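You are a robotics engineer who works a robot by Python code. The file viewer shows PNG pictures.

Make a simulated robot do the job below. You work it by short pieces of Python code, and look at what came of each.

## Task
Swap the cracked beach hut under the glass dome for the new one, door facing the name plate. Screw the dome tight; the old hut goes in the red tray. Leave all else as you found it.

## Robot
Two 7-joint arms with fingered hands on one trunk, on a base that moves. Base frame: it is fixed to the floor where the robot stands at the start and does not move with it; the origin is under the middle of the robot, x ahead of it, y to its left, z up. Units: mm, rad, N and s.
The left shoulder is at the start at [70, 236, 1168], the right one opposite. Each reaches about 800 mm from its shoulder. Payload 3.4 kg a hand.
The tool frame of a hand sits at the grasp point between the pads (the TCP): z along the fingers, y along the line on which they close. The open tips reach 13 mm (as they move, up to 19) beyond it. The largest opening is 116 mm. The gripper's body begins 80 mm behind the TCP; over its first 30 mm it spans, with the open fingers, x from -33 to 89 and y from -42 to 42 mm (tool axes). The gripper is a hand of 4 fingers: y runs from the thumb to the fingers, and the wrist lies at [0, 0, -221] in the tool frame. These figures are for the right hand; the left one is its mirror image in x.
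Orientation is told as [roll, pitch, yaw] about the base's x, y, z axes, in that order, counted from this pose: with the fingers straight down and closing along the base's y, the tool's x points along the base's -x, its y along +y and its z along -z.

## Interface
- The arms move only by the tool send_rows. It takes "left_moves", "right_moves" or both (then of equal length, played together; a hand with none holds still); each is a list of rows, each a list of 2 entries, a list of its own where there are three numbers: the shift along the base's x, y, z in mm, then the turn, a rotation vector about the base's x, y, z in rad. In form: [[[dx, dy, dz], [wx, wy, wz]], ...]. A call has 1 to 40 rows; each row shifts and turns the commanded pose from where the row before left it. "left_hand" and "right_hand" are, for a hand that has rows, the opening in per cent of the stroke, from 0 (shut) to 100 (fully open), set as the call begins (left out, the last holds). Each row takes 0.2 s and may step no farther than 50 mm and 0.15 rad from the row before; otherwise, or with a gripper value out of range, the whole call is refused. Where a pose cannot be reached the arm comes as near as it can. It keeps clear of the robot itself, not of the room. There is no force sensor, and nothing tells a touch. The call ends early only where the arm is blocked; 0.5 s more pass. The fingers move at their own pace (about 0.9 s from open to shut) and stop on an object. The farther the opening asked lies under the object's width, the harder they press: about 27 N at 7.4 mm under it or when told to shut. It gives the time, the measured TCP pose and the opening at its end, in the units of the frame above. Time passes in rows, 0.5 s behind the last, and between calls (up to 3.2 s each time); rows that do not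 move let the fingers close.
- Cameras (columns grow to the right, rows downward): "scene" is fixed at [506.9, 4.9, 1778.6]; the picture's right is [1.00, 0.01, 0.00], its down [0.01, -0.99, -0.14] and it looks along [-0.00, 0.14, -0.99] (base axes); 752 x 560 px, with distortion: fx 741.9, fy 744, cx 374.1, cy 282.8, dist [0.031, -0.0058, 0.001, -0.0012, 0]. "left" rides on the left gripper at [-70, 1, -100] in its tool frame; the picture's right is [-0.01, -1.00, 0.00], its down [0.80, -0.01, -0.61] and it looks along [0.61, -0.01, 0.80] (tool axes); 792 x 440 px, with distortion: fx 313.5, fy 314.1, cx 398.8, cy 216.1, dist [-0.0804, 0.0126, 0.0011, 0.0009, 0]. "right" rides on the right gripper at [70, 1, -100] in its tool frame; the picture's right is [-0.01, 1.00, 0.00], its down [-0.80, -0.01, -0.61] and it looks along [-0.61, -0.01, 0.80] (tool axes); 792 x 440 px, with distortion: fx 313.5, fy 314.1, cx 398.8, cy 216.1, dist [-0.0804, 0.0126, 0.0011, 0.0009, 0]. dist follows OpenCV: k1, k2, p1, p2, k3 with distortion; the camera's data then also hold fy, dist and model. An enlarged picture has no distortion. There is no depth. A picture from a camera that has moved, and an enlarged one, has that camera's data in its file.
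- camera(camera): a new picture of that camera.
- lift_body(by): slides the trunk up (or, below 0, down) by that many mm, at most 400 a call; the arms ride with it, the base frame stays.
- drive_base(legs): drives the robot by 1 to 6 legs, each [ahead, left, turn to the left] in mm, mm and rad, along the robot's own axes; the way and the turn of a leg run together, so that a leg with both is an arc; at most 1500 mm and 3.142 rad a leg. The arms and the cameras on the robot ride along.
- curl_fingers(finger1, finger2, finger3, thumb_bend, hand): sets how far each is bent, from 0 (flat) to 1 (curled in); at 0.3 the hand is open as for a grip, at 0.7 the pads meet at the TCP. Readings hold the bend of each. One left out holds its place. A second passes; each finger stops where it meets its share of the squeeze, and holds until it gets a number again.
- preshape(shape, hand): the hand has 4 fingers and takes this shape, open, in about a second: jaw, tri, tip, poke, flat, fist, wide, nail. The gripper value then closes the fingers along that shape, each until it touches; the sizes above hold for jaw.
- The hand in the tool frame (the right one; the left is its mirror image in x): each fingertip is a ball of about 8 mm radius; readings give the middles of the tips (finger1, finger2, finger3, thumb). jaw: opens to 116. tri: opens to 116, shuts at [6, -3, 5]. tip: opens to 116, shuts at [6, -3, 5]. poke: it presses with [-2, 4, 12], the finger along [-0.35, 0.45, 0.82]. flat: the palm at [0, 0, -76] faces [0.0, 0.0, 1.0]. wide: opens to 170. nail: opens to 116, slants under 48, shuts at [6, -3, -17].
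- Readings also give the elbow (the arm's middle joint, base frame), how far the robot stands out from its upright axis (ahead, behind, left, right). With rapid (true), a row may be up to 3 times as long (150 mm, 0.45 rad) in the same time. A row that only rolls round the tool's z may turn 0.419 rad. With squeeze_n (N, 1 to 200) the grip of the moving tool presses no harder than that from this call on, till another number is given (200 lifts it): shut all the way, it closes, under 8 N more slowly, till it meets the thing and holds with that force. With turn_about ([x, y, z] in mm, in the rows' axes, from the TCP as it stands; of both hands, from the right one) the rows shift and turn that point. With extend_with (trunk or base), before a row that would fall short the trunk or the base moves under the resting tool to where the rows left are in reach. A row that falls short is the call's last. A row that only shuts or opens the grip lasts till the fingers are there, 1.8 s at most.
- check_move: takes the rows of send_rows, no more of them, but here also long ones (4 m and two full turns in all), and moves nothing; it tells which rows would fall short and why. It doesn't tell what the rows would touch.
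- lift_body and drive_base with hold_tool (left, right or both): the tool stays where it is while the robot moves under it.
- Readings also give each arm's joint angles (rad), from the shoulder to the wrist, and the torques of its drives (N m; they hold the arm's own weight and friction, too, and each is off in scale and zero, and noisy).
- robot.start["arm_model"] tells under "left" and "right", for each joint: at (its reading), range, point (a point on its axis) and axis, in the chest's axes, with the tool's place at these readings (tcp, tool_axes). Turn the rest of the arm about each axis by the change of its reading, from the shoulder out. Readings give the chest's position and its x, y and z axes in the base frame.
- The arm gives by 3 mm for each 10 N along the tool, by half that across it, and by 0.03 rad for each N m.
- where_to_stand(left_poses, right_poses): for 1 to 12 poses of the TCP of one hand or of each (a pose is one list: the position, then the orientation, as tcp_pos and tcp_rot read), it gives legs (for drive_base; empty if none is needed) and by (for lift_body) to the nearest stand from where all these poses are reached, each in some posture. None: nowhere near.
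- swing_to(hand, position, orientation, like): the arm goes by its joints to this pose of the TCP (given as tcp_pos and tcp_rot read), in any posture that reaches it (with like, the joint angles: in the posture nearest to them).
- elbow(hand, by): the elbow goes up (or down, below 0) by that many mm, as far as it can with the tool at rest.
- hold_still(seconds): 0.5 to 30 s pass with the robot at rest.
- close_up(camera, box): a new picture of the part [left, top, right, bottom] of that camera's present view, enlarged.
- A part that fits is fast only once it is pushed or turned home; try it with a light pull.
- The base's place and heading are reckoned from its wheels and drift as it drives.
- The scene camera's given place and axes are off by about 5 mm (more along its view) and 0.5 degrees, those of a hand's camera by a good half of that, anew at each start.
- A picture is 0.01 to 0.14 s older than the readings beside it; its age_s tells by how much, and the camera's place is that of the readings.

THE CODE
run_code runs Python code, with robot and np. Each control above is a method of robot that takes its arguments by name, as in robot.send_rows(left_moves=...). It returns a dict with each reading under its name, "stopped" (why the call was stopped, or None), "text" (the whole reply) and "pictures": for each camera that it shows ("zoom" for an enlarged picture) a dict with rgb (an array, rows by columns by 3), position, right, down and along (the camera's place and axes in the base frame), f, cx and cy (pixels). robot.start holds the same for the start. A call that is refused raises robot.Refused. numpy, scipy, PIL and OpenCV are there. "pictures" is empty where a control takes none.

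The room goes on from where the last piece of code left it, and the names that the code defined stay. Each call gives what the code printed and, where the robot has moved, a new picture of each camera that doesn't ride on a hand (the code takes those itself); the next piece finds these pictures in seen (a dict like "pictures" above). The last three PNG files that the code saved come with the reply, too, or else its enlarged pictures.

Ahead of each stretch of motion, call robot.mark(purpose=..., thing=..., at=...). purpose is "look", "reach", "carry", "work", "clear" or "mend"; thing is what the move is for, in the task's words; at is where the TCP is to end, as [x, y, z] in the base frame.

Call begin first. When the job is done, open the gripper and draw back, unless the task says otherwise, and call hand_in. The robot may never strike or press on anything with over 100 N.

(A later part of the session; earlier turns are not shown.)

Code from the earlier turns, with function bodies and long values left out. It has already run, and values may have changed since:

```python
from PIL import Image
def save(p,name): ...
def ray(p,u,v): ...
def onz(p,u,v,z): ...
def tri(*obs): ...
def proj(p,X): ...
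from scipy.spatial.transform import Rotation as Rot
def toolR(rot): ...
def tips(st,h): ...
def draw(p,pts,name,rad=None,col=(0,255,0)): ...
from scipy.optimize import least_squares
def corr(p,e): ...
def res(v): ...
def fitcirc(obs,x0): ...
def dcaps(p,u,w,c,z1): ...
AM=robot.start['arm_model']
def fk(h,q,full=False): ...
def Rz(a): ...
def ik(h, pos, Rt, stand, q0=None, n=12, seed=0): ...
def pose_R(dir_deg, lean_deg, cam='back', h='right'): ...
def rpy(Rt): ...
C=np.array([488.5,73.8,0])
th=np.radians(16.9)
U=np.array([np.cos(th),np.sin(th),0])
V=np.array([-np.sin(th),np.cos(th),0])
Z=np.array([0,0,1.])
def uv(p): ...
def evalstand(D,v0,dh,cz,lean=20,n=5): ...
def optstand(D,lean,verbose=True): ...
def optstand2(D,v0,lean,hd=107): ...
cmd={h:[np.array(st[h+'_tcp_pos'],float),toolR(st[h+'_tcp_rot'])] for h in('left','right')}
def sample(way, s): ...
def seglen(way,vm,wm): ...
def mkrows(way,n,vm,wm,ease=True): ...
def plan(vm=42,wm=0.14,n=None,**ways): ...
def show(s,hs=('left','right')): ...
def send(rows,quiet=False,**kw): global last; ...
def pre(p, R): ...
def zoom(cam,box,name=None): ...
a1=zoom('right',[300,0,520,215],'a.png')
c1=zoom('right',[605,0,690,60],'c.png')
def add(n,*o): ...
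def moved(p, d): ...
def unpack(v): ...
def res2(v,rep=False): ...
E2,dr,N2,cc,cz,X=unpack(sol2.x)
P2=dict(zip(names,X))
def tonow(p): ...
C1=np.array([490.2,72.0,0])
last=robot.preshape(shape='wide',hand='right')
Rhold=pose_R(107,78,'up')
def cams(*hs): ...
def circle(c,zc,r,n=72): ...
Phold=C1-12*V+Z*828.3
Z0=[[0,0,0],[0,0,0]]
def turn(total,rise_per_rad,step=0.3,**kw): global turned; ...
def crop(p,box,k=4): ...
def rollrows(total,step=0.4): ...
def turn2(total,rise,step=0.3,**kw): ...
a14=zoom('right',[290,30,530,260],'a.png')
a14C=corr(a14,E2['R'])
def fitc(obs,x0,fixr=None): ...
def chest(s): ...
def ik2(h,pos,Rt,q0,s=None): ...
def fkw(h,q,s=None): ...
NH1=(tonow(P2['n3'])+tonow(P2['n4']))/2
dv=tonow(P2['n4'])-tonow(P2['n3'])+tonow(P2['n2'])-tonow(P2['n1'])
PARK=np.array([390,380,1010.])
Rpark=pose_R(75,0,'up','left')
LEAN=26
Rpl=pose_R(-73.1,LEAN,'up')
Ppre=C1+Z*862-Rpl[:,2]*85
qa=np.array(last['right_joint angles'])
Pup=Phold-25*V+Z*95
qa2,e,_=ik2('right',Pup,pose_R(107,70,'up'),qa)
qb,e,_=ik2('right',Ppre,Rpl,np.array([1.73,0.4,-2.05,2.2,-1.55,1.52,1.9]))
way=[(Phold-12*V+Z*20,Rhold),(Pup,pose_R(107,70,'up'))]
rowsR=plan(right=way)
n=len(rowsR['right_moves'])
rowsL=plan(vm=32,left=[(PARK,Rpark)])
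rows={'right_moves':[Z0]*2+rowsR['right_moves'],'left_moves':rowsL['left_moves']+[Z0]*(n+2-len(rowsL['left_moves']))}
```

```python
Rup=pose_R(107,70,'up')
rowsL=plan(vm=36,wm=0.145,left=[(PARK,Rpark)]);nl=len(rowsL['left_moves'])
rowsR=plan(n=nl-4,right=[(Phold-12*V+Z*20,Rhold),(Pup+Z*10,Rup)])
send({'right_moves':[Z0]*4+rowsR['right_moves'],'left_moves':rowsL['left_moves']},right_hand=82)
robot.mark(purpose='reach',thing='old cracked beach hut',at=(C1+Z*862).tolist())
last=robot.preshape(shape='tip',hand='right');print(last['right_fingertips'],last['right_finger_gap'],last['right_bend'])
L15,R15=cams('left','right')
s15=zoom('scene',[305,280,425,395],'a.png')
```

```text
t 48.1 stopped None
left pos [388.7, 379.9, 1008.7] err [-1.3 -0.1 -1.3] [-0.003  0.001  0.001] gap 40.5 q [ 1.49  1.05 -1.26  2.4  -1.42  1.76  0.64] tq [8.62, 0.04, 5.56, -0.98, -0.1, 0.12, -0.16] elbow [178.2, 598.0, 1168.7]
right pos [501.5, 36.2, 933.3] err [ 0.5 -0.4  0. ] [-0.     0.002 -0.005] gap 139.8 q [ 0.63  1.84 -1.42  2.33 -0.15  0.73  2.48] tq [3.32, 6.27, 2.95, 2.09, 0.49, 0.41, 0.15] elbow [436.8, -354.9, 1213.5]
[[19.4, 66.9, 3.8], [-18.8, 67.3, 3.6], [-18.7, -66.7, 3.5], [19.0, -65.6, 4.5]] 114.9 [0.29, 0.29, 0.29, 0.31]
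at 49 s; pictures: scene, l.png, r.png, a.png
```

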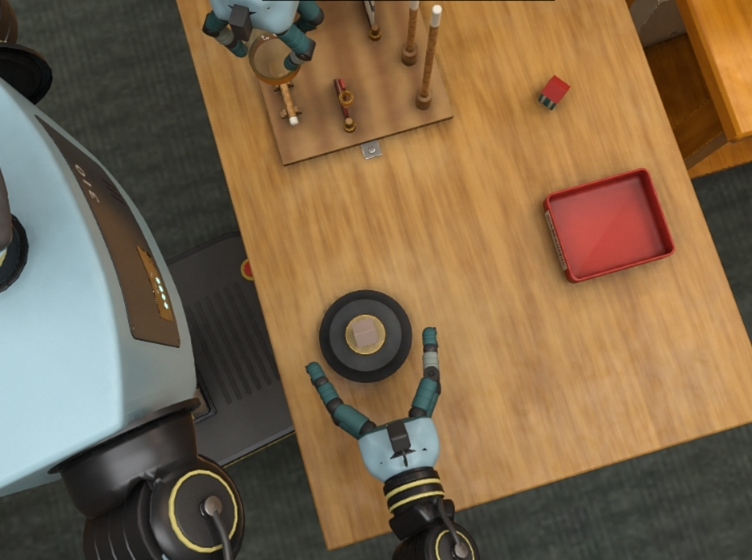

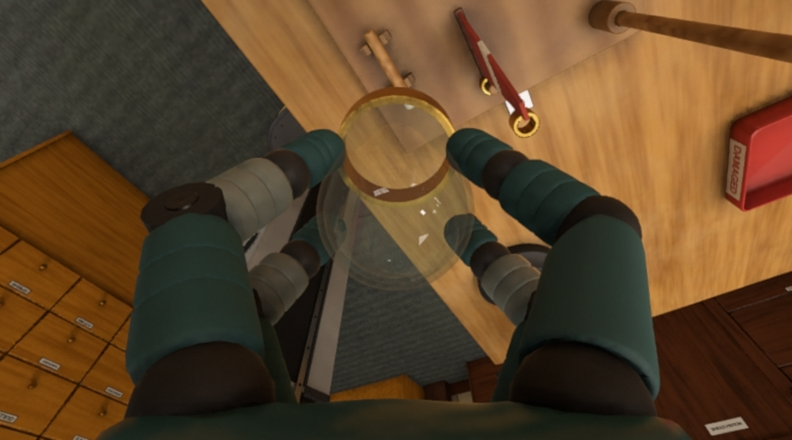

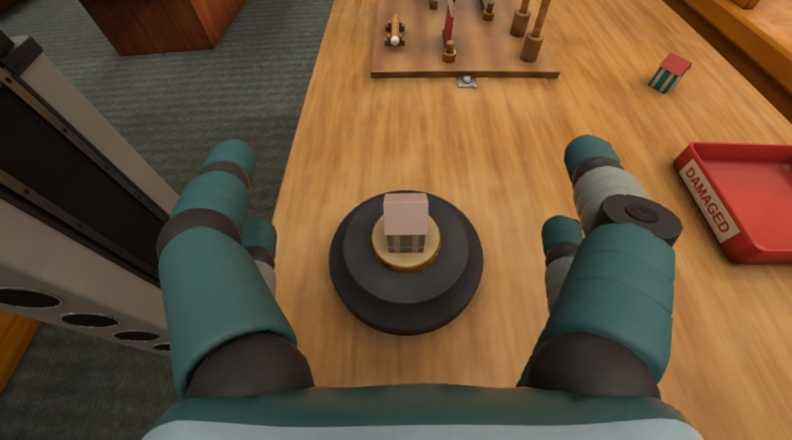

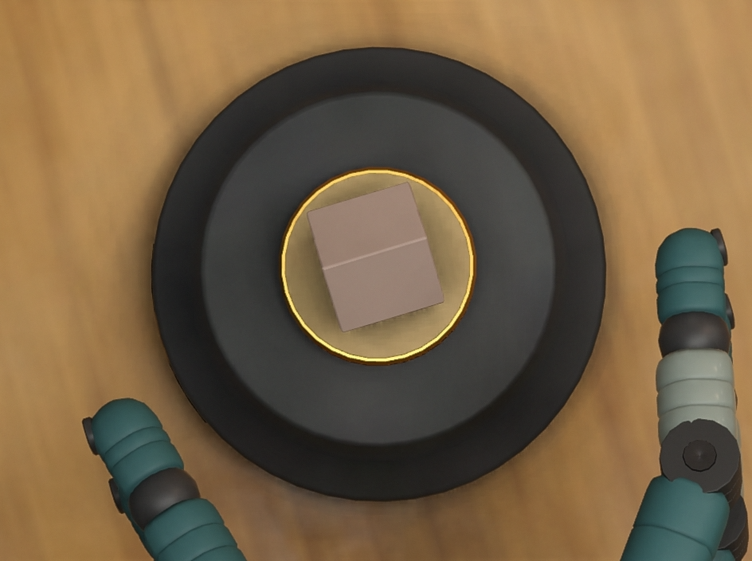

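```python
way=[]
P0=cmd['right'][0].copy()
for f in np.linspace(0,1,7)[1:]:
    p,R_=fkw('right',qa2*(1-f)+qb*f)
    way.append((P0*(1-f)+Ppre*f+Z*35*np.sin(np.pi*f),R_ if f<1 else Rpl))
rows=plan(wm=0.148,right=way);c=robot.check_move(**rows);print(len(rows['right_moves']),c['text'][:200])
if c['text'].startswith('every'):
    send(rows,right_hand=45)
    print(last['right_fingertips'],last['right_bend'])
    R16=cams('right');st16=last
```

```text
25 every row is in reach
right fingertips at the last pose, as now bent (base frame): [[422.0, 69.0, 943.0], [412.0, 102.0, 927.0], [540.0, 141.0, 927.0], [549.0, 108.0, 943.0]]
t 55.6 stopped None
left pos [387.2, 380.8, 1010.7] err [-2.8  0.8  0.7] [-0.003  0.001 -0.001] gap 39.8 q [ 1.5   1.05 -1.25  2.4  -1.41  1.77  0.64] tq [8.15, 0.21, 5.74, -1.06, -0.07, 0.03, -0.18] elbow [181.7, 596.3, 1168.1]
right pos [480.6, 106.5, 938.8] err [ 1.2 -1.2  0.4] [ 0.004  0.002 -0.002] gap 51.2 q [ 1.78  0.37 -1.84  2.18 -1.36  1.72  1.93] tq [10.04, 0.5, 3.96, -0.01, 0.12, 0.32, 0.16] elbow [607.0, -53.3, 1219.4]
[[18.5, 33.6, 4.7], [-19.4, 33.6, 5.5], [-19.2, -34.2, 4.9], [19.3, -34.2, 5.7]] [0.52, 0.52, 0.52, 0.52]
at 56 s; pictures: scene, r.png
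```

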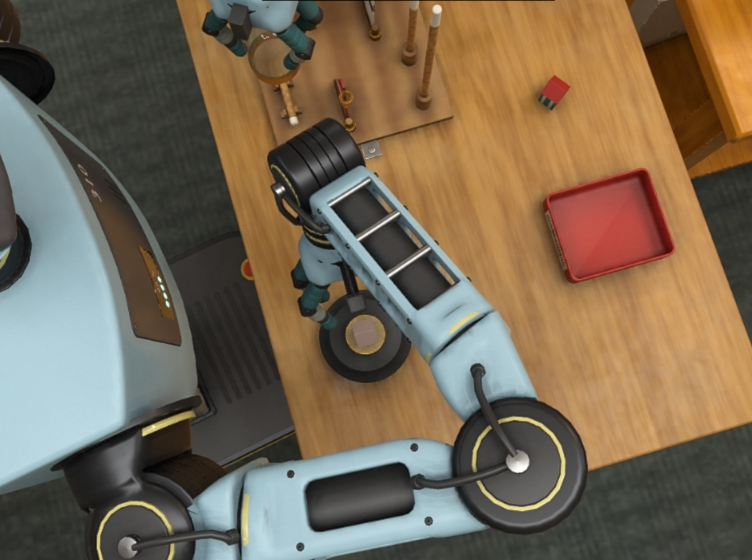

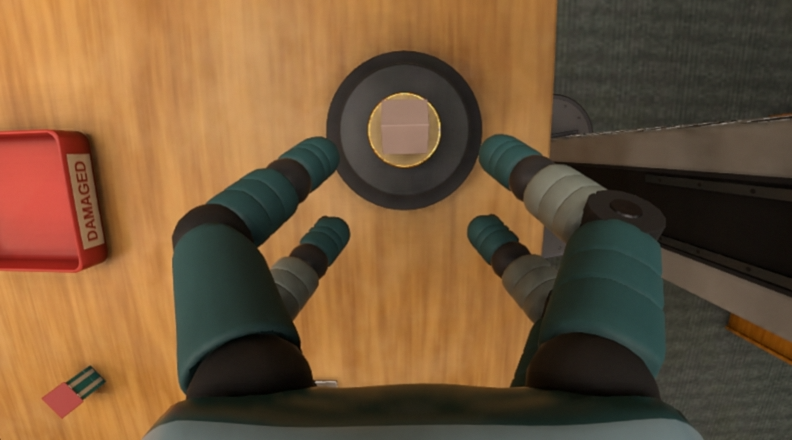

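```python
a16=zoom('right',[350,80,460,180],'a.png')
b16=zoom('right',[25,350,125,430],'b.png')
c16=zoom('right',[280,110,530,280],'c.png')
print({k:v for k,v in a16.items() if k!='rgb'})
```

```text
{'position': array([ 485.3,   86.9, 1058.1]), 'right': array([-0.9603, -0.2789, -0.0012]), 'down': array([-0.2735,  0.941 ,  0.1994]), 'along': array([-0.0544,  0.1918, -0.98  ]), 'f': 1349.3, 'cx': 368.9, 'cy': 596.1, 'age_s': 0.027}
at 56 s; pictures: a.png, b.png, c.png
```

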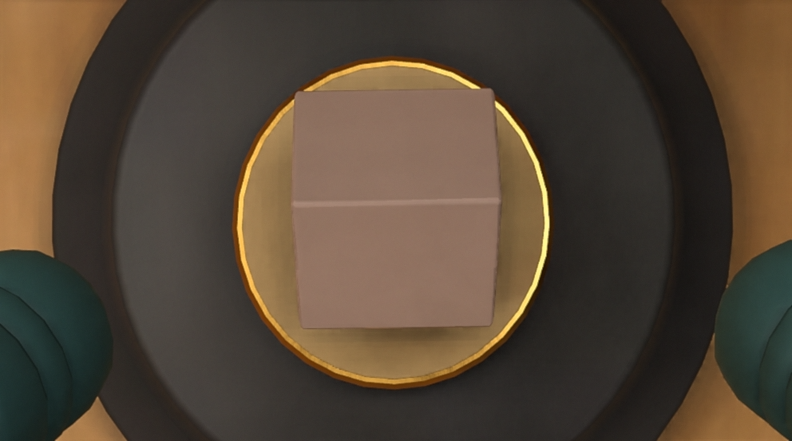

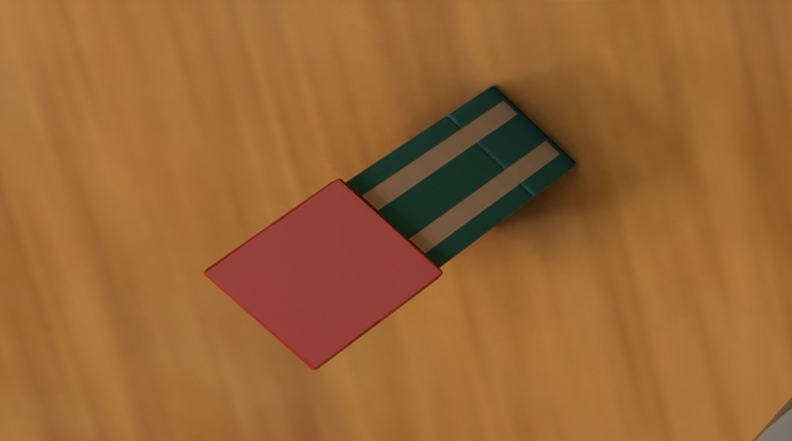

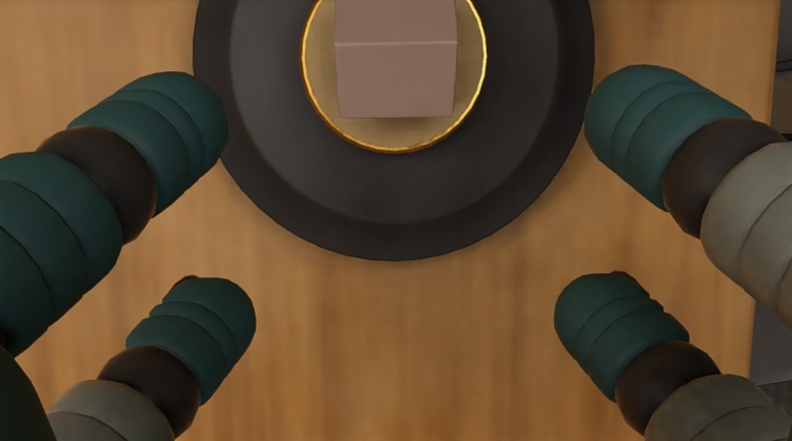

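```python
# hut model: centre (x,y), floor z, direction; shared sizes
def hutpts(c,dims):
    a,b,he,hr,fa,fb=dims; A=Rz(c[3]); o=np.array(c[:3])
    loc={'e++':(a,b,he),'e+-':(a,-b,he),'e-+':(-a,b,he),'e--':(-a,-b,he),'r+':(a,0,hr),'r-':(-a,0,hr),'f++':(fa,fb,0),'f+-':(fa,-fb,0),'f-+':(-fa,fb,0),'f--':(-fa,-fb,0)}
    return {k:o+A@np.array(v) for k,v in loc.items()}
oldobs=[('a16',a16,'e+-',295,92),('a16',a16,'e--',494,88),('a16',a16,'e++',301,328),('a16',a16,'e-+',493,326),('a16',a16,'r+',293,204),('a16',a16,'r-',501,201),
 ('a14',a14,'e--',307,174),('a14',a14,'e+-',477,172),('a14',a14,'r-',307,50),('a14',a14,'r+',475,48),('a14',a14,'f--',331,296),('a14',a14,'f+-',452,295),
 ('a1',a1,'e--',352,197),('a1',a1,'e+-',428,195),('a1',a1,'r-',351,141),('a1',a1,'r+',427,140)]
newobs=[('a16',b16,'e+-',340,179),('a16',b16,'e--',442,271),('a16',b16,'r+',204,271),('a16',b16,'r-',313,370),('a16',b16,'f+-',495,85),('a16',b16,'f--',577,163),
 ('a1',c1,'e--',296,197),('a1',c1,'e+-',421,231),('a1',c1,'r-',370,113),('a1',c1,'r+',499,146),('a1',c1,'f--',232,335),('a1',c1,'f+-',336,369),('a1',c1,'f++',400,339)]
tipsnom=np.array([[19,33.9,5],[-19,33.9,5],[-19,-33.9,5],[19,-33.9,5]])
Rt16=toolR(st16['right_tcp_rot']);T16=np.array(st16['right_tcp_pos'])+tipsnom@Rt16.T
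tipobs=[(3,228,125),(3,213,88),(3,178,71),(3,216,158),(0,585,118),(0,600,81),(0,637,65),(0,597,152),(2,255,320),(2,244,290),(2,244,350),(1,555,315),(1,566,286),(1,566,346)]
def res3(v,rep=False):
    e=v[:6];old=v[6:10];new=v[10:14];dims=v[14:20];rt=v[20];N=dict(zip(['a16','a14','a1'],v[21:39].reshape(3,6)));out=[]
    for c,obs in((old,oldobs),(new,newobs)):
        H=hutpts(c,dims)
        for s,p,k,u,w in obs:
            d=(H[k]-p['position'])@p['along'];sg=max(.2*p['f']/d,1);er=(proj(corr(p,e+N[s]),H[k])[0]-[u,w])/sg;out+=list(er)
            if rep and abs(er).max()>2:print(s,k,er.round(1))
    q=corr(c16,e)
    for i,u,w in tipobs:
        o,d=ray(q,u,w);x=T16[i]-o;er=(np.linalg.norm(x-d*(x@d))-rt)/.4;out.append(er)
        if rep:print(round(er*.4,1),end=' ')
    out+=list(e/np.array([2,2,2,.0035,.0035,.0035]))+list(v[21:39]/np.tile([.6,.6,.6,.002,.002,.002],3))
    out.append((old[2]-new[2]-40.5)/1.0)
    return np.array(out)
s3=least_squares(res3,np.r_[E2['R'],490,72,840,th,742,400,799,np.radians(-37.8),13.4,15.3,28,40,12,12,8,np.zeros(18)],x_scale='jac',loss='soft_l1');res3(s3.x,True)
ER=s3.x[:6];OLD=s3.x[6:10];NEW=s3.x[10:14];DIMS=s3.x[14:20]
print('\n',ER,OLD,np.degrees(OLD[3]),NEW,np.degrees(NEW[3]),DIMS,s3.x[20],s3.cost,s3.x[21:39].reshape(3,6),sep='\n')
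```

```text
a16 e-- [1.1 2.3]
0.1 0.1 -0.1 0.1 -0.1 0.1 -0.2 -0.1 -0.0 0.3 -0.0 -0.1 0.2 -0.1 

[-3.9158  0.7764 -3.0418  0.0023 -0.0073  0.0013]
[490.0754  72.3283 840.3966   0.2936]
16.822924596744745
[743.2395 400.5124 799.734   -0.67  ]
-38.38648395956423
[13.3171 15.7    28.2907 40.7587 11.8615 13.7314]
7.636596567682491
18.550229488192205
[[ 1.2073 -0.0992  0.1961  0.0001 -0.     -0.0001]
 [ 0.5001  0.3203  0.3639 -0.0006  0.0004 -0.    ]
 [ 0.154  -0.6758 -0.7451  0.0035  0.0003  0.0007]]
at 56 s; pictures: none, as the robot has not moved
```

```python
LEAN=30;PIN=np.array([-19,0,5.])
Rpl=pose_R(np.degrees(OLD[3])-90,LEAN,'up')
Pold=OLD[:3]+Z*20-Rpl@PIN
robot.mark(purpose='reach',thing='old cracked beach hut',at=Pold.tolist())
rows=plan(vm=18,right=[(Pold+Z*30+V*8,Rpl),(Pold,Rpl)]);print(robot.check_move(**rows)['text'][:100])
send(rows,right_hand=38)
print(tips(last,'right').round(1),last['right_fingertips'])
R17=cams('right');st17=last
H=hutpts(OLD,DIMS);a17=zoom('right',[300,120,510,310]);draw(corr(a17,ER),np.array(list(H.values())),'a.png')
```

```text
every row is in reach
right fingertips at the last pose, as now bent (base frame): [[468.0, 30.0, 88
t 57.6 stopped None
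left pos [387.3, 380.6, 1010.7] err [-2.7  0.6  0.7] [-0.003  0.001 -0.001] gap 39.8 q [ 1.5   1.05 -1.25  2.4  -1.41  1.77  0.64] tq [8.05, 0.14, 5.73, -1.04, -0.07, 0.04, -0.18] elbow [181.7, 596.3, 1168.1]
right pos [495.2, 57.6, 874.2] err [ 1.1 -1.4 -0. ] [0.006 0.006 0.003] gap 43.3 q [ 1.69  0.45 -2.04  2.23 -1.57  1.66  1.92] tq [10.31, 0.26, 3.47, 1.18, 0.11, 0.36, 0.1] elbow [613.4, -74.9, 1186.3]
[[472.6  30.5 879.1]
 [463.4  62.4 861.1]
 [520.2  80.4 860.5]
 [529.7  48.3 879.1]] [[19.1, 29.6, 5.4], [-18.6, 28.9, 4.6], [-19.3, -30.6, 4.7], [19.0, -30.2, 5.0]]
at 58 s; pictures: scene, r.png, a.png
```

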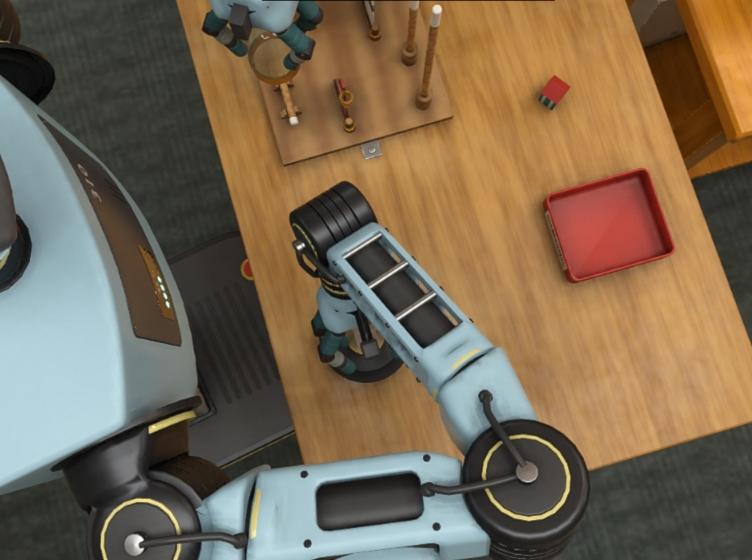

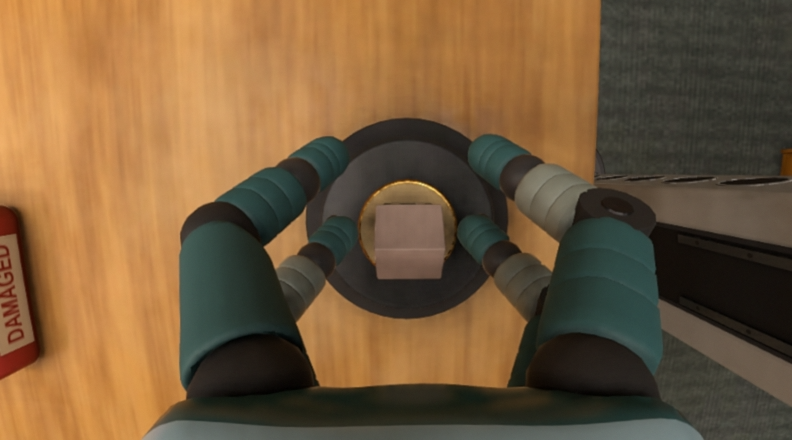

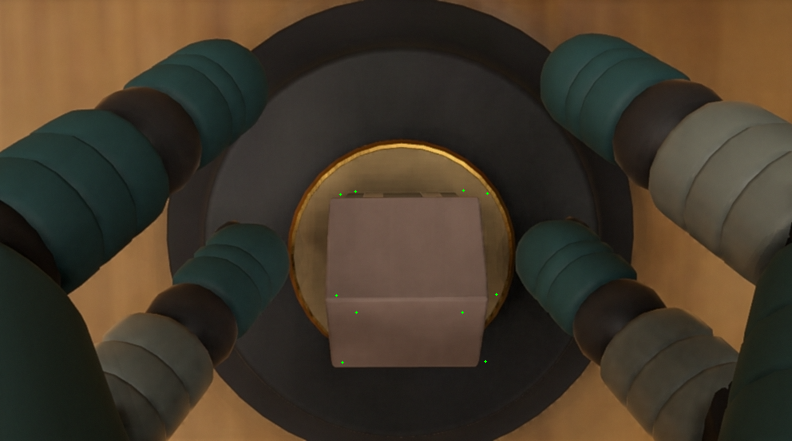

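```python
send({'right_moves':[Z0]*2},right_hand=7)
print(last['right_fingertips'],last['right_bend'])
st18=last;R18=cams('right');a18=zoom('right',[340,165,480,295],'a.png')
ref_old=dict(cmd=[cmd['right'][0].copy(),cmd['right'][1].copy()],st=last,pic=a18)
```

```text
t 63.5 stopped None
left pos [387.3, 380.6, 1010.7] err [-2.7  0.6  0.7] [-0.003  0.001 -0.001] gap 39.8 q [ 1.5   1.05 -1.25  2.4  -1.41  1.77  0.64] tq [8.11, 0.3, 5.73, -1.07, -0.07, 0.04, -0.2] elbow [181.7, 596.3, 1168.1]
right pos [495.3, 57.6, 874.4] err [ 1.2 -1.4  0.2] [0.006 0.006 0.003] gap 17.8 q [ 1.69  0.45 -2.04  2.23 -1.57  1.66  1.92] tq [10.29, -0.05, 3.53, 0.62, 0.14, 0.36, 0.12] elbow [613.4, -74.9, 1186.3]
[[18.4, 2.7, -2.1], [-19.1, 16.6, 4.1], [-19.4, -16.4, 4.3], [18.5, -6.7, 0.2]] [0.74, 0.64, 0.64, 0.66]
at 64 s; pictures: scene, r.png, a.png
```

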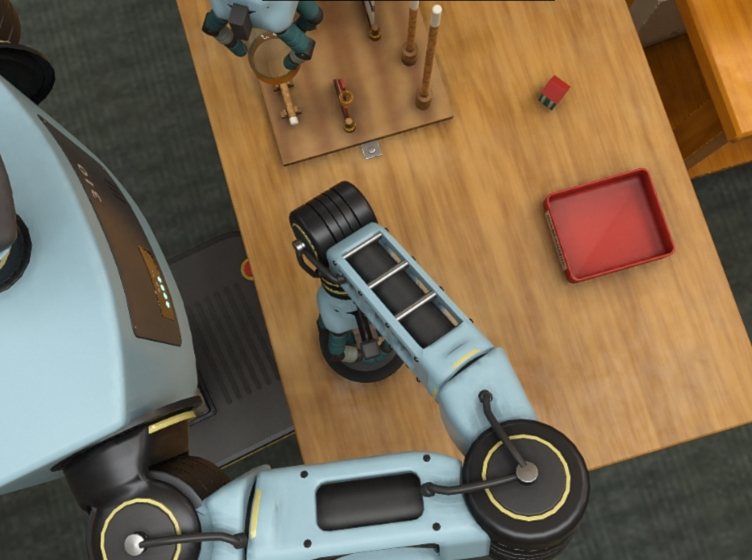

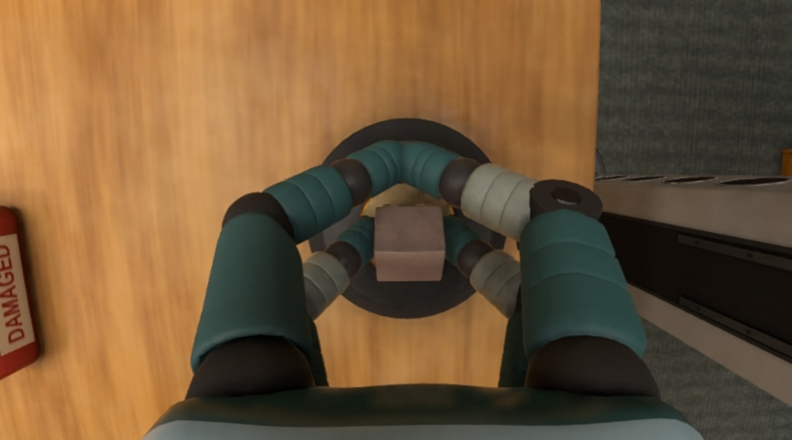

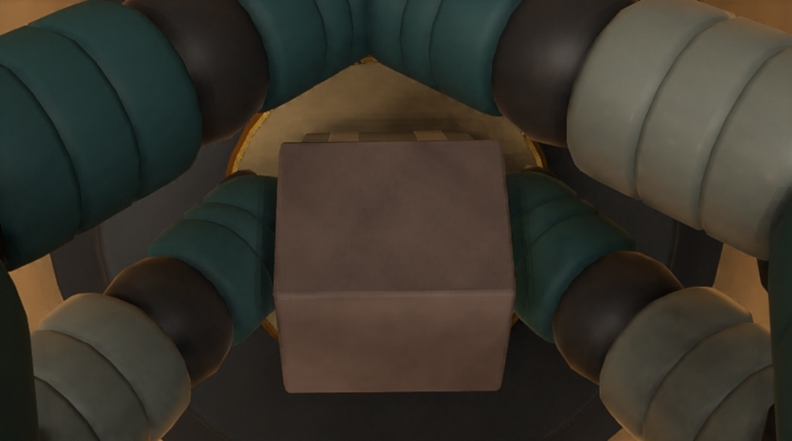

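```python
TRAY=C1+U*325+V*48
robot.mark(purpose='carry',thing='old cracked beach hut to the red tray',at=(TRAY+Z*838).tolist())
send({'right_moves':[[[0,0,d],[0,0,0]] for d in (2,3,3,4)]})
print(last['right_fingertips'])
R19=cams('right');a19=zoom('right',[290,110,530,330],'a.png')
```

```text
t 65.4 stopped None
left pos [387.2, 380.7, 1010.7] err [-2.8  0.7  0.7] [-0.003  0.001 -0.001] gap 39.8 q [ 1.5   1.05 -1.25  2.4  -1.41  1.77  0.64] tq [8.12, 0.26, 5.75, -1.0, -0.06, 0.04, -0.19] elbow [181.7, 596.3, 1168.1]
right pos [494.9, 56.7, 885.7] err [ 0.8 -2.3 -0.5] [0.006 0.006 0.003] gap 17.8 q [ 1.71  0.46 -2.01  2.25 -1.53  1.68  1.92] tq [10.01, -0.69, 3.77, 0.61, 0.17, 0.39, 0.09] elbow [612.7, -78.8, 1195.3]
[[18.4, 2.7, -2.1], [-19.1, 16.6, 4.1], [-19.4, -16.4, 4.3], [18.5, -6.7, 0.2]]
at 66 s; pictures: scene, r.png, a.png
```

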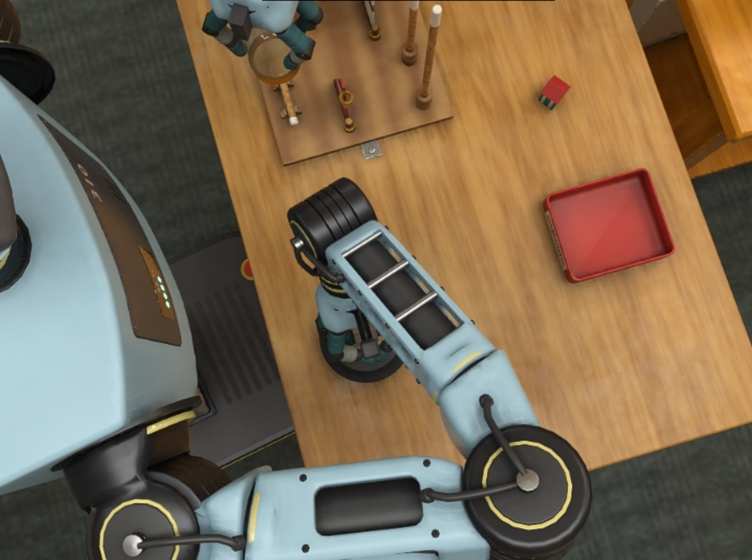

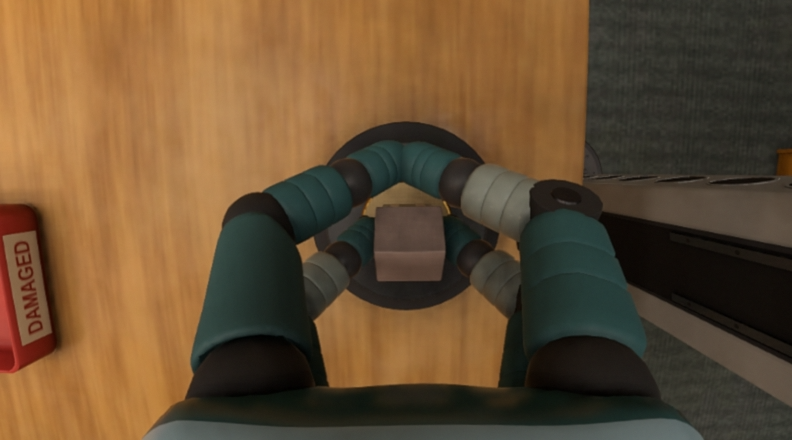

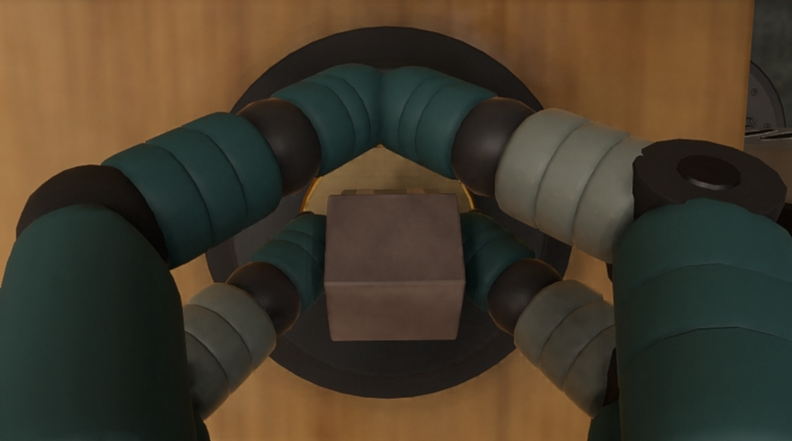

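```python
ref_old['lifted']=a19
TRAY=C+U*338+V*48
Rtr=pose_R(22,LEAN,'up');Ptr=TRAY+Z*(803+20)-Rtr@PIN
Rmid=pose_R(-60,LEAN,'up')
p0=cmd['right'][0]
rows=plan(vm=36,wm=0.14,right=[(p0+Z*22,Rpl),(p0+Z*35+U*40,Rmid),(Ptr+Z*65-U*25,pose_R(15,LEAN,'up')),(Ptr+Z*25,Rtr)])
c=robot.check_move(**rows);print(len(rows['right_moves']),c['text'][:100])
if c['text'].startswith('every'):
    send(rows);R20=cams('right');st20=last
    s20=zoom('scene',[305,280,425,395],'a.png')
```

```text
15 every row is in reach
right fingertips at the last pose, as now bent (base frame): [[828.0, 225.0, 8
t 71.5 stopped None
left pos [387.2, 380.5, 1010.8] err [-2.8  0.5  0.8] [-0.001  0.    -0.001] gap 39.8 q [ 1.5   1.05 -1.26  2.4  -1.41  1.76  0.65] tq [7.9, 0.29, 5.74, -1.15, -0.07, 0.04, -0.22] elbow [180.5, 595.6, 1167.5]
right pos [813.2, 221.2, 862.0] err [ 2.3 -2.   0.2] [-0.007  0.    -0.005] gap 17.8 q [ 1.66  0.48 -2.08  1.41 -1.96  0.88 -0.32] tq [13.73, 0.35, 4.42, -0.45, -0.39, -0.26, 0.14] elbow [614.6, -83.1, 1183.5]
at 72 s; pictures: scene, r.png, a.png
```

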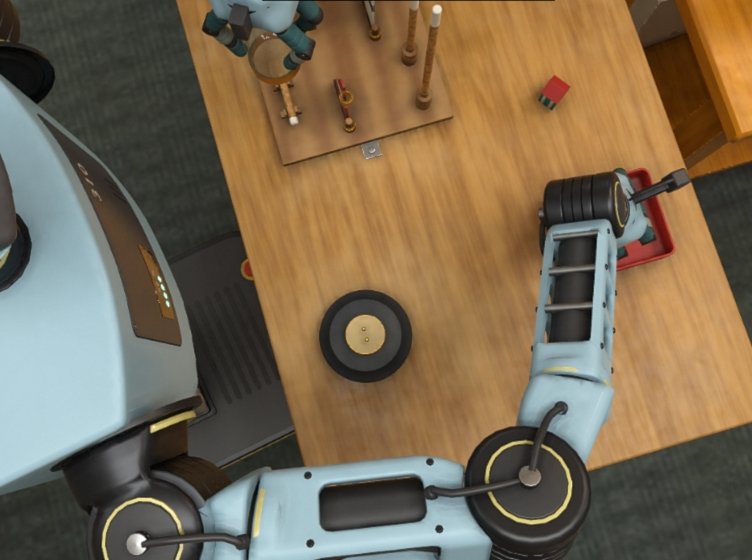

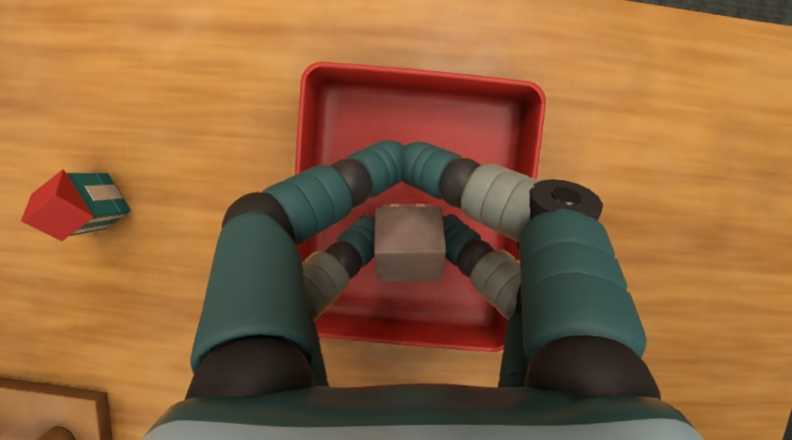

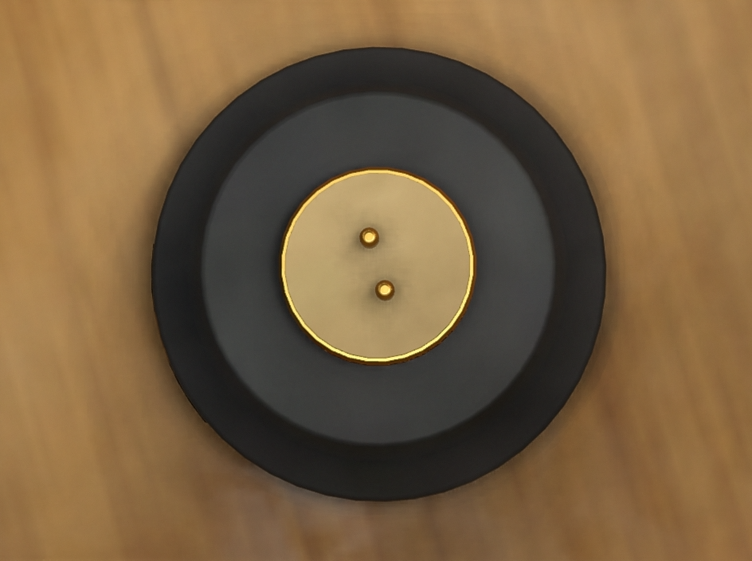

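```python
b20=zoom('right',[10,150,150,260],'b.png')
send({'right_moves':[[[0,0,-d],[0,0,0]] for d in (8,8,5,3,2)]})
R21=cams('right');a21=zoom('right',[290,110,530,330],'a.png')
```

```text
t 75.9 stopped None
left pos [387.2, 380.6, 1010.8] err [-2.8  0.6  0.8] [-0.001  0.    -0.001] gap 39.8 q [ 1.5   1.05 -1.26  2.4  -1.41  1.76  0.64] tq [7.91, 0.0, 5.77, -1.17, -0.08, 0.03, -0.21] elbow [180.5, 595.6, 1167.5]
right pos [811.7, 220.7, 836.2] err [ 0.8 -2.5  0.4] [-0.007  0.    -0.007] gap 17.8 q [ 1.61  0.45 -2.09  1.37 -2.    0.85 -0.29] tq [13.14, -0.91, 3.52, -0.48, -0.1, 0.01, 0.0] elbow [613.5, -74.2, 1166.7]
at 76 s; pictures: scene, b.png, r.png, a.png
```

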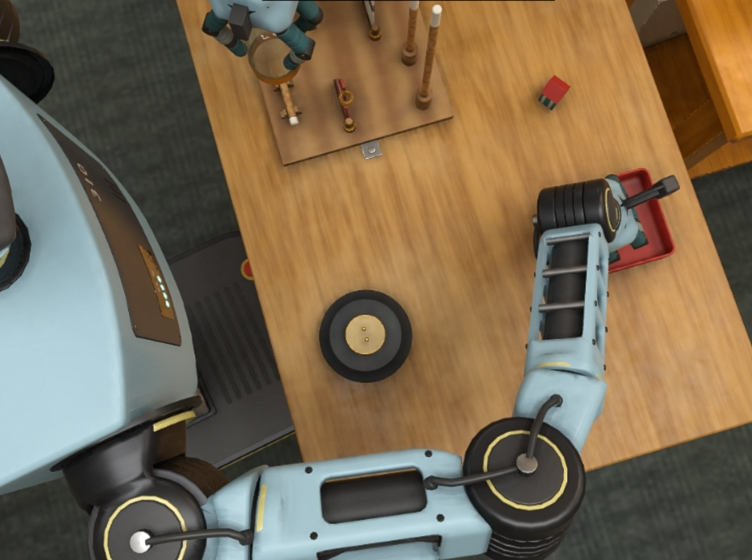

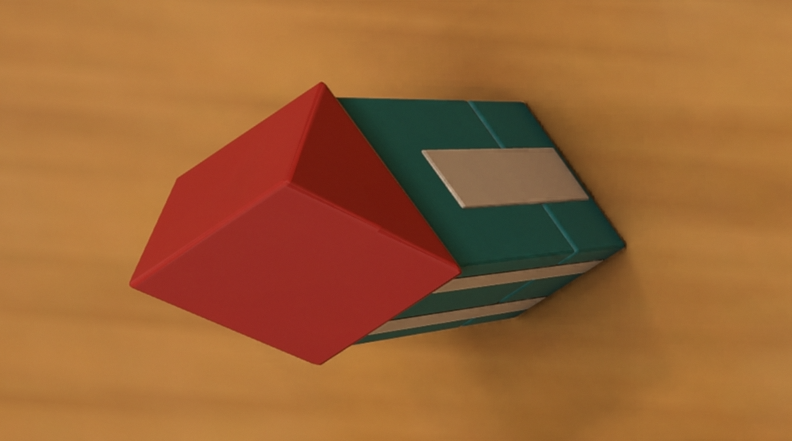

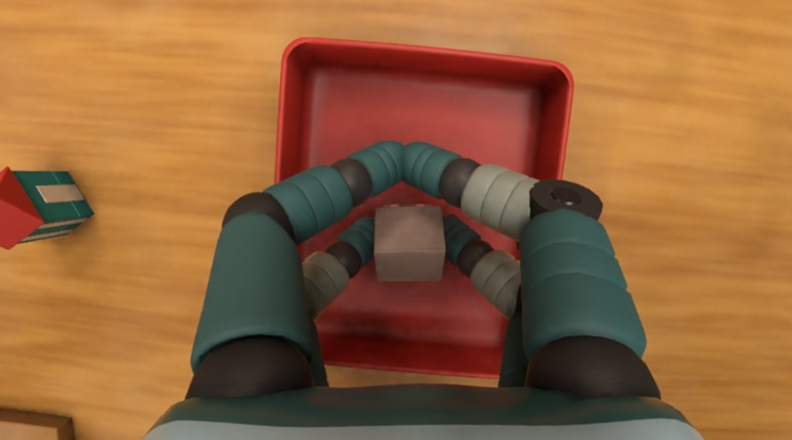

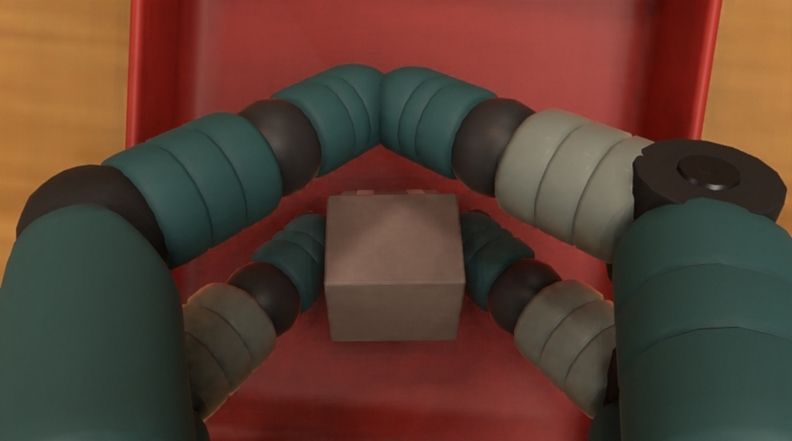

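```python
Rnw=pose_R(np.degrees(NEW[3])+90,LEAN,'up');Pnw=NEW[:3]+Z*20-Rnw@PIN
p0=cmd['right'][0].copy()
rows=plan(vm=34,right=[(p0+Z*42,Rtr),(p0+Z*58+V*40,pose_R(28,LEAN,'up')),(Pnw+Z*45-V*25,pose_R(49,LEAN,'up')),(Pnw+Z*28,Rnw)])
full={'right_moves':rows['right_moves']+[[[0,0,-28],[0,0,0]]]}
c=robot.check_move(**full);print(len(rows['right_moves']),c['text'][:300])
if c['text'].startswith('every'):
    robot.mark(purpose='clear',thing='old cracked beach hut',at=(p0+Z*42).tolist())
    send({'right_moves':[Z0]},right_hand=38,quiet=True)
    robot.mark(purpose='reach',thing='new beach hut',at=Pnw.tolist())
    send(rows);R22=cams('right');st22=last
    a22=zoom('right',[340,165,480,295],'a.png')
```

```text
10 every row is in reach
right fingertips at the last pose, as now bent (base frame): [[766.0, 420.0, 845.0], [758.0, 388.0, 821.0], [731.0, 409.0, 821.0], [758.0, 427.0, 843.0]]
t 83.4 stopped None
left pos [387.1, 381.1, 1010.6] err [-2.9  1.1  0.6] [-0.003  0.001 -0.001] gap 39.8 q [ 1.5   1.05 -1.26  2.4  -1.41  1.76  0.65] tq [8.11, 0.37, 5.74, -0.97, -0.04, 0.03, -0.17] elbow [179.9, 596.4, 1168.6]
right pos [754.5, 409.1, 861.6] err [ 2.6 -2.4  0. ] [-0.006  0.001 -0.004] gap 44.7 q [ 1.48 -0.04 -1.89  0.77 -1.65  0.81 -1.08] tq [15.66, -0.46, 3.13, -0.81, -0.16, -0.37, 0.09] elbow [565.6, 50.9, 1136.3]
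at 83 s; pictures: scene, r.png, a.png
```

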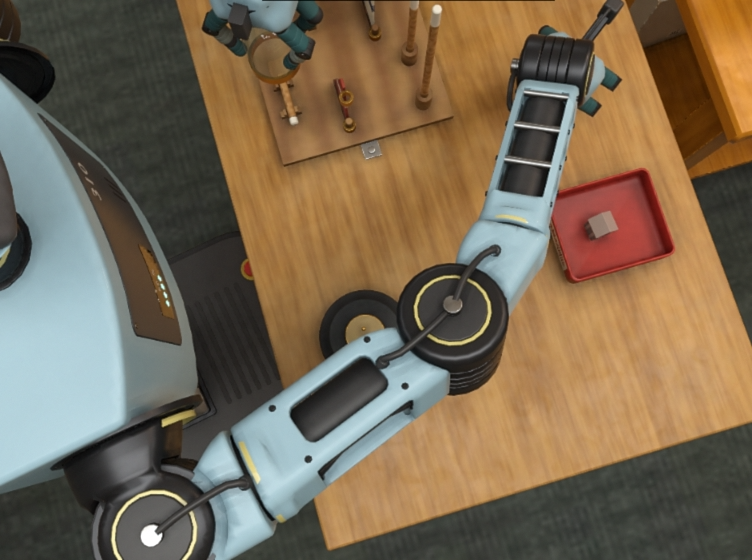

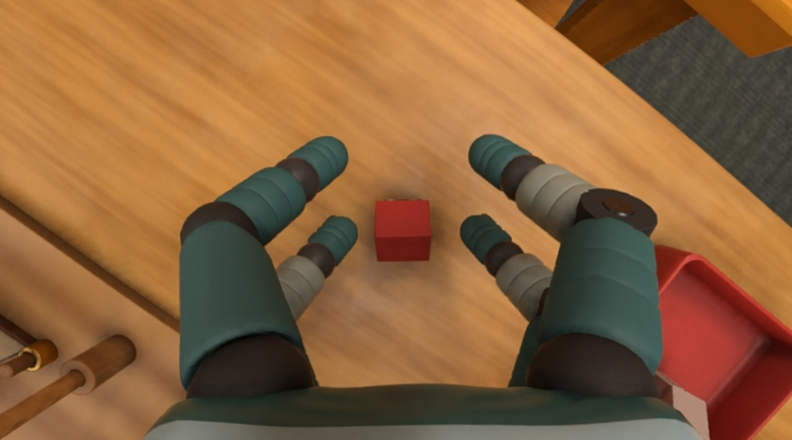

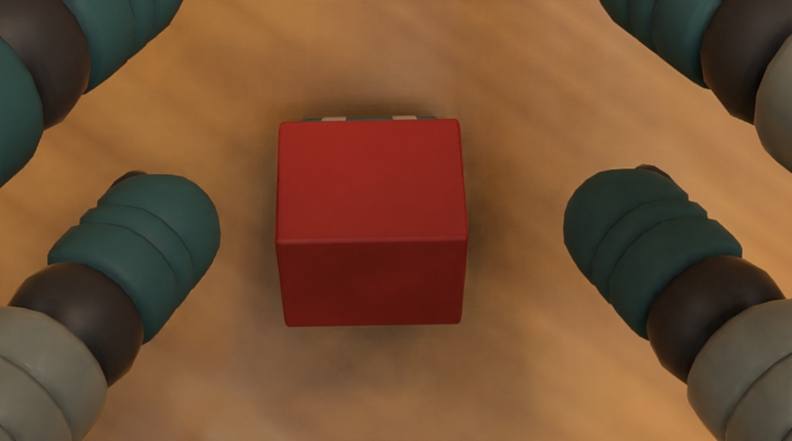

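```python
def intool(p,s,h='right',e=None):
    # the picture's camera in the tool frame
    q=corr(p,ER if e is None else e);Rt=toolR(s[h+'_tcp_rot']);t=np.array(s[h+'_tcp_pos'])
    q['position']=Rt.T@(q['position']-t)
    for k in('right','down','along'):q[k]=Rt.T@q[k]
    return q
print(intool(a22,st22)['position'],intool(a22,st22)['along'],intool(a17,st17)['position'],intool(a17,st17)['along'])
CAMR=intool(a22,st22)
def incam(p,cam=None):
    q=dict(p)
    for k in('position','right','down','along'):q[k]=(cam or CAMR)[k]
    return q
Rn=pose_R(90,LEAN,'up')   # nominal tool attitude in the hut's frame (door = +x)
def hutfit(p,obs,tilt=False,z=None):
    # hut's floor centre relative to the pinch point, in level axes (x: door, y: lean direction), and its turn
    q=incam(p);H=hutpts([0,0,0,0],DIMS)
    def f(v):
        A=Rot.from_rotvec([v[4],v[5],v[3]]).as_matrix();out=[]
        for k,u,w in obs:
            X=Rn.T@(v[:3]+A@H[k])+PIN;out+=list(proj(q,X)[0]-[u,w])
        out+=[v[4]*(3 if tilt else 3000),v[5]*(300 if tilt else 3000)]
        if z is not None: out.append((v[2]-z)*10)
        return np.array(out)
    s=least_squares(f,[0,0,-20,0,0,0]);print(s.x[:3].round(2),'yaw,tilts deg',np.degrees(s.x[3:]).round(1),'res',np.abs(s.fun).max().round(1));return s.x
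print('old, before closing');o17=hutfit(a17,[('e-+',329,198),('e++',480,197),('r-',326,298),('r+',487,297),('e--',332,367),('e+-',479,366),('f-+',347,193),('f++',455,192)])
print('old, closed');o18=hutfit(a18,[('e-+',280,143),('e++',501,141),('r-',274,294),('r+',514,291),('e--',284,393),('e+-',501,391),('f-+',304,134),('f++',466,131)],tilt=True)
print('old, lifted');o19=hutfit(a19,[('e-+',327,196),('e++',457,194),('r-',325,283),('r+',465,282),('e--',331,341),('e+-',457,340),('f-+',342,191),('f++',436,189)],tilt=True)
print('new');n22=hutfit(a22,[('e-+',279,122),('e++',460,119),('r-',275,241),('r+',469,238),('e--',285,327),('e+-',462,324),('f-+',305,118),('f++',436,115)])
```

```text
[  72.2365   -4.8242 -102.2898] [-0.6039 -0.0127  0.7969] [  71.3298   -3.2724 -101.4571] [-0.6043 -0.0147  0.7966]
old, before closing
[ -2.34  -1.47 -17.12] yaw,tilts deg [0.1 0.  0. ] res 1.7
old, closed
[ -2.56  -1.93 -16.46] yaw,tilts deg [0.2 0.7 0.2] res 2.0
old, lifted
[ -2.48  -2.13 -16.42] yaw,tilts deg [0.4 0.5 0.1] res 1.1
new
[ -4.8   -1.86 -45.67] yaw,tilts deg [ 0.6  0.  -0. ] res 2.8
at 83 s; pictures: none, as the robot has not moved
```

```python
A=np.array([[-0.01,1.0,0.0],[-0.80,-0.01,-0.61],[-0.61,-0.01,0.80]])
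q=corr(dict(position=np.array([70,1,-100.]),right=A[0],down=A[1],along=A[2]),ER);print(q)
CAMR['position']=q['position']
o17=hutfit(a17,[('e-+',329,198),('e++',480,197),('r-',326,298),('r+',487,297),('e--',332,367),('e+-',479,366),('f-+',347,193),('f++',455,192)])
o19=hutfit(a19,[('e-+',327,196),('e++',457,194),('r-',325,283),('r+',465,282),('e--',331,341),('e+-',457,340),('f-+',342,191),('f++',436,189)],tilt=True)
n22=hutfit(a22,[('e-+',279,122),('e++',460,119),('r-',275,241),('r+',469,238),('e--',285,327),('e+-',462,324),('f-+',305,118),('f++',436,115)])
d=n22[:3]-o17[:3];d[2]=-28.3;dw=Rz(NEW[3])@d;print(d,dw)
Rn2=Rz(n22[3]-o17[3])@cmd['right'][1];P2n=cmd['right'][0]+cmd['right'][1]@PIN+dw-Rn2@PIN
send(plan(vm=10,right=[(P2n+Z*14,Rn2),(P2n,Rn2)]))
R23=cams('right');a23=zoom('right',[300,120,510,310],'a.png');st23=last
Image.fromarray(((a23['rgb'].astype(int)+a17['rgb'])//2).astype(np.uint8)).save('b.png')
```

```text
{'position': array([  71.2738,   -2.8981, -102.8932]), 'right': array([-0.0174,  0.9998,  0.006 ]), 'down': array([-0.7965, -0.0102, -0.6045]), 'along': array([-0.6043, -0.0153,  0.7966])}
[ -0.41  -2.6  -17.08] yaw,tilts deg [0.1 0.  0. ] res 1.7
[ -0.55  -3.27 -16.37] yaw,tilts deg [0.4 0.5 0.1] res 1.1
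[ -2.87  -2.99 -45.63] yaw,tilts deg [ 0.6  0.  -0. ] res 2.8
[ -2.4627  -0.3908 -28.3   ] [ -2.173    1.2229 -28.3   ]
t 84.6 stopped None
left pos [387.1, 381.0, 1010.7] err [-2.9  1.   0.7] [-0.003  0.001 -0.001] gap 39.8 q [ 1.5   1.05 -1.26  2.4  -1.41  1.76  0.65] tq [8.01, 0.02, 5.79, -1.13, -0.07, 0.03, -0.19] elbow [179.9, 596.4, 1168.6]
right pos [751.9, 411.2, 834.6] err [ 2.3 -1.5  1.3] [-0.007  0.001 -0.004] gap 44.7 q [ 1.41 -0.09 -1.9   0.68 -1.66  0.77 -1.13] tq [14.71, -1.39, 2.55, -0.82, -0.16, -0.39, 0.17] elbow [556.0, 62.2, 1119.5]
at 85 s; pictures: scene, r.png, a.png, b.png
```

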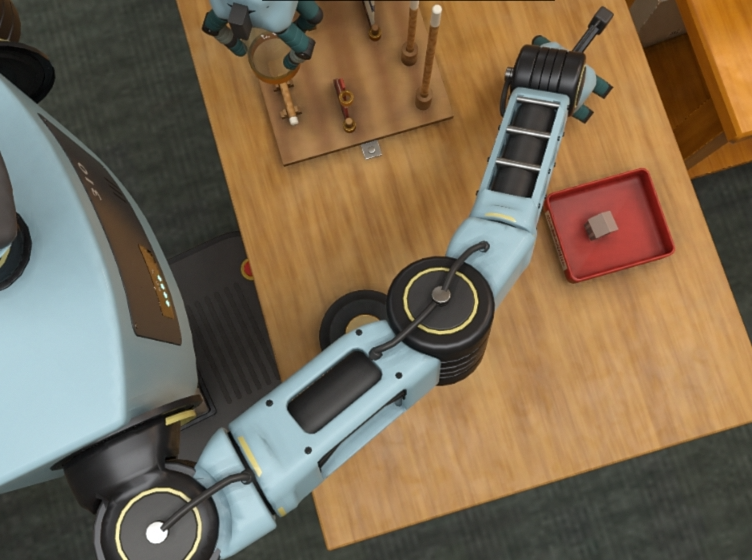

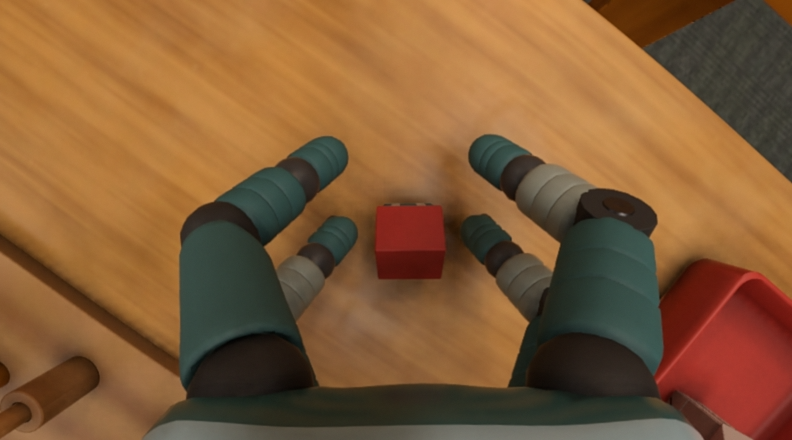

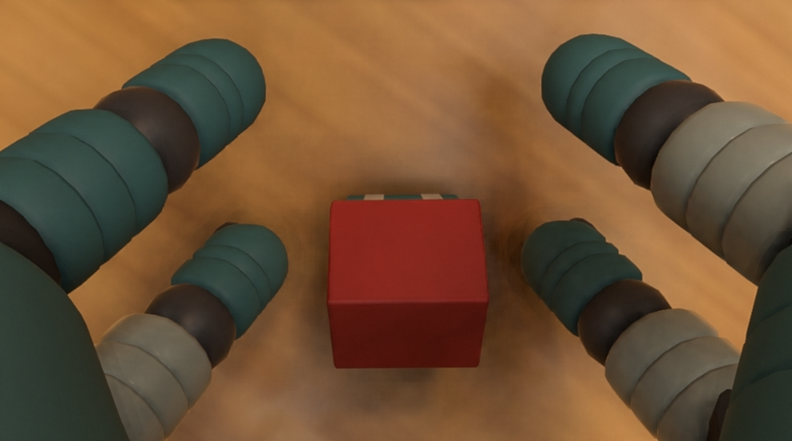

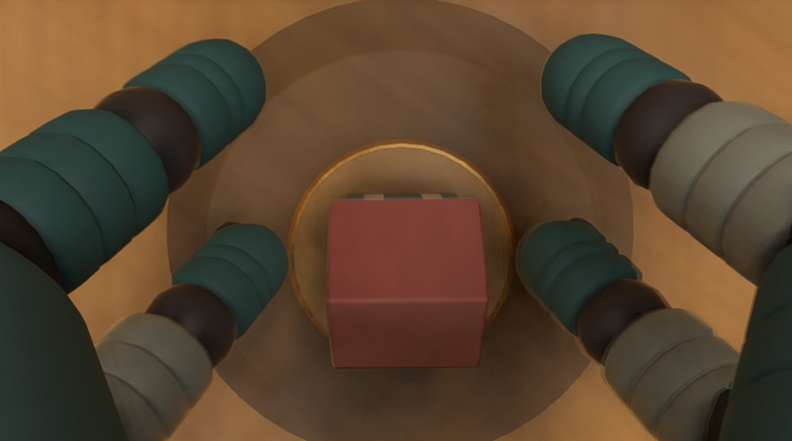

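```python
send({'right_moves':[Z0]*2},right_hand=7)
print(last['right_fingertips'],last['right_bend'])
R24=cams('right');a24=zoom('right',[340,165,480,295],'a.png')
Image.fromarray(((a24['rgb'].astype(int)+a18['rgb'])//2).astype(np.uint8)).save('b.png')
```

```text
t 90.5 stopped None
left pos [387.1, 381.1, 1010.6] err [-2.9  1.1  0.6] [-0.003  0.001 -0.001] gap 39.8 q [ 1.5   1.05 -1.26  2.4  -1.41  1.76  0.65] tq [8.03, 0.3, 5.83, -1.07, -0.07, 0.03, -0.18] elbow [179.9, 596.4, 1168.6]
right pos [752.0, 411.3, 834.7] err [ 2.4 -1.4  1.4] [-0.007  0.001 -0.004] gap 16.7 q [ 1.41 -0.09 -1.9   0.68 -1.66  0.77 -1.13] tq [14.82, -0.69, 3.19, -0.87, -0.15, -0.36, 0.1] elbow [556.0, 62.2, 1119.5]
[[18.9, 4.4, -1.1], [-19.4, 16.9, 3.9], [-19.1, -17.6, 4.3], [19.0, -5.7, 0.3]] [0.73, 0.64, 0.64, 0.67]
at 91 s; pictures: scene, r.png, a.png, b.png
```

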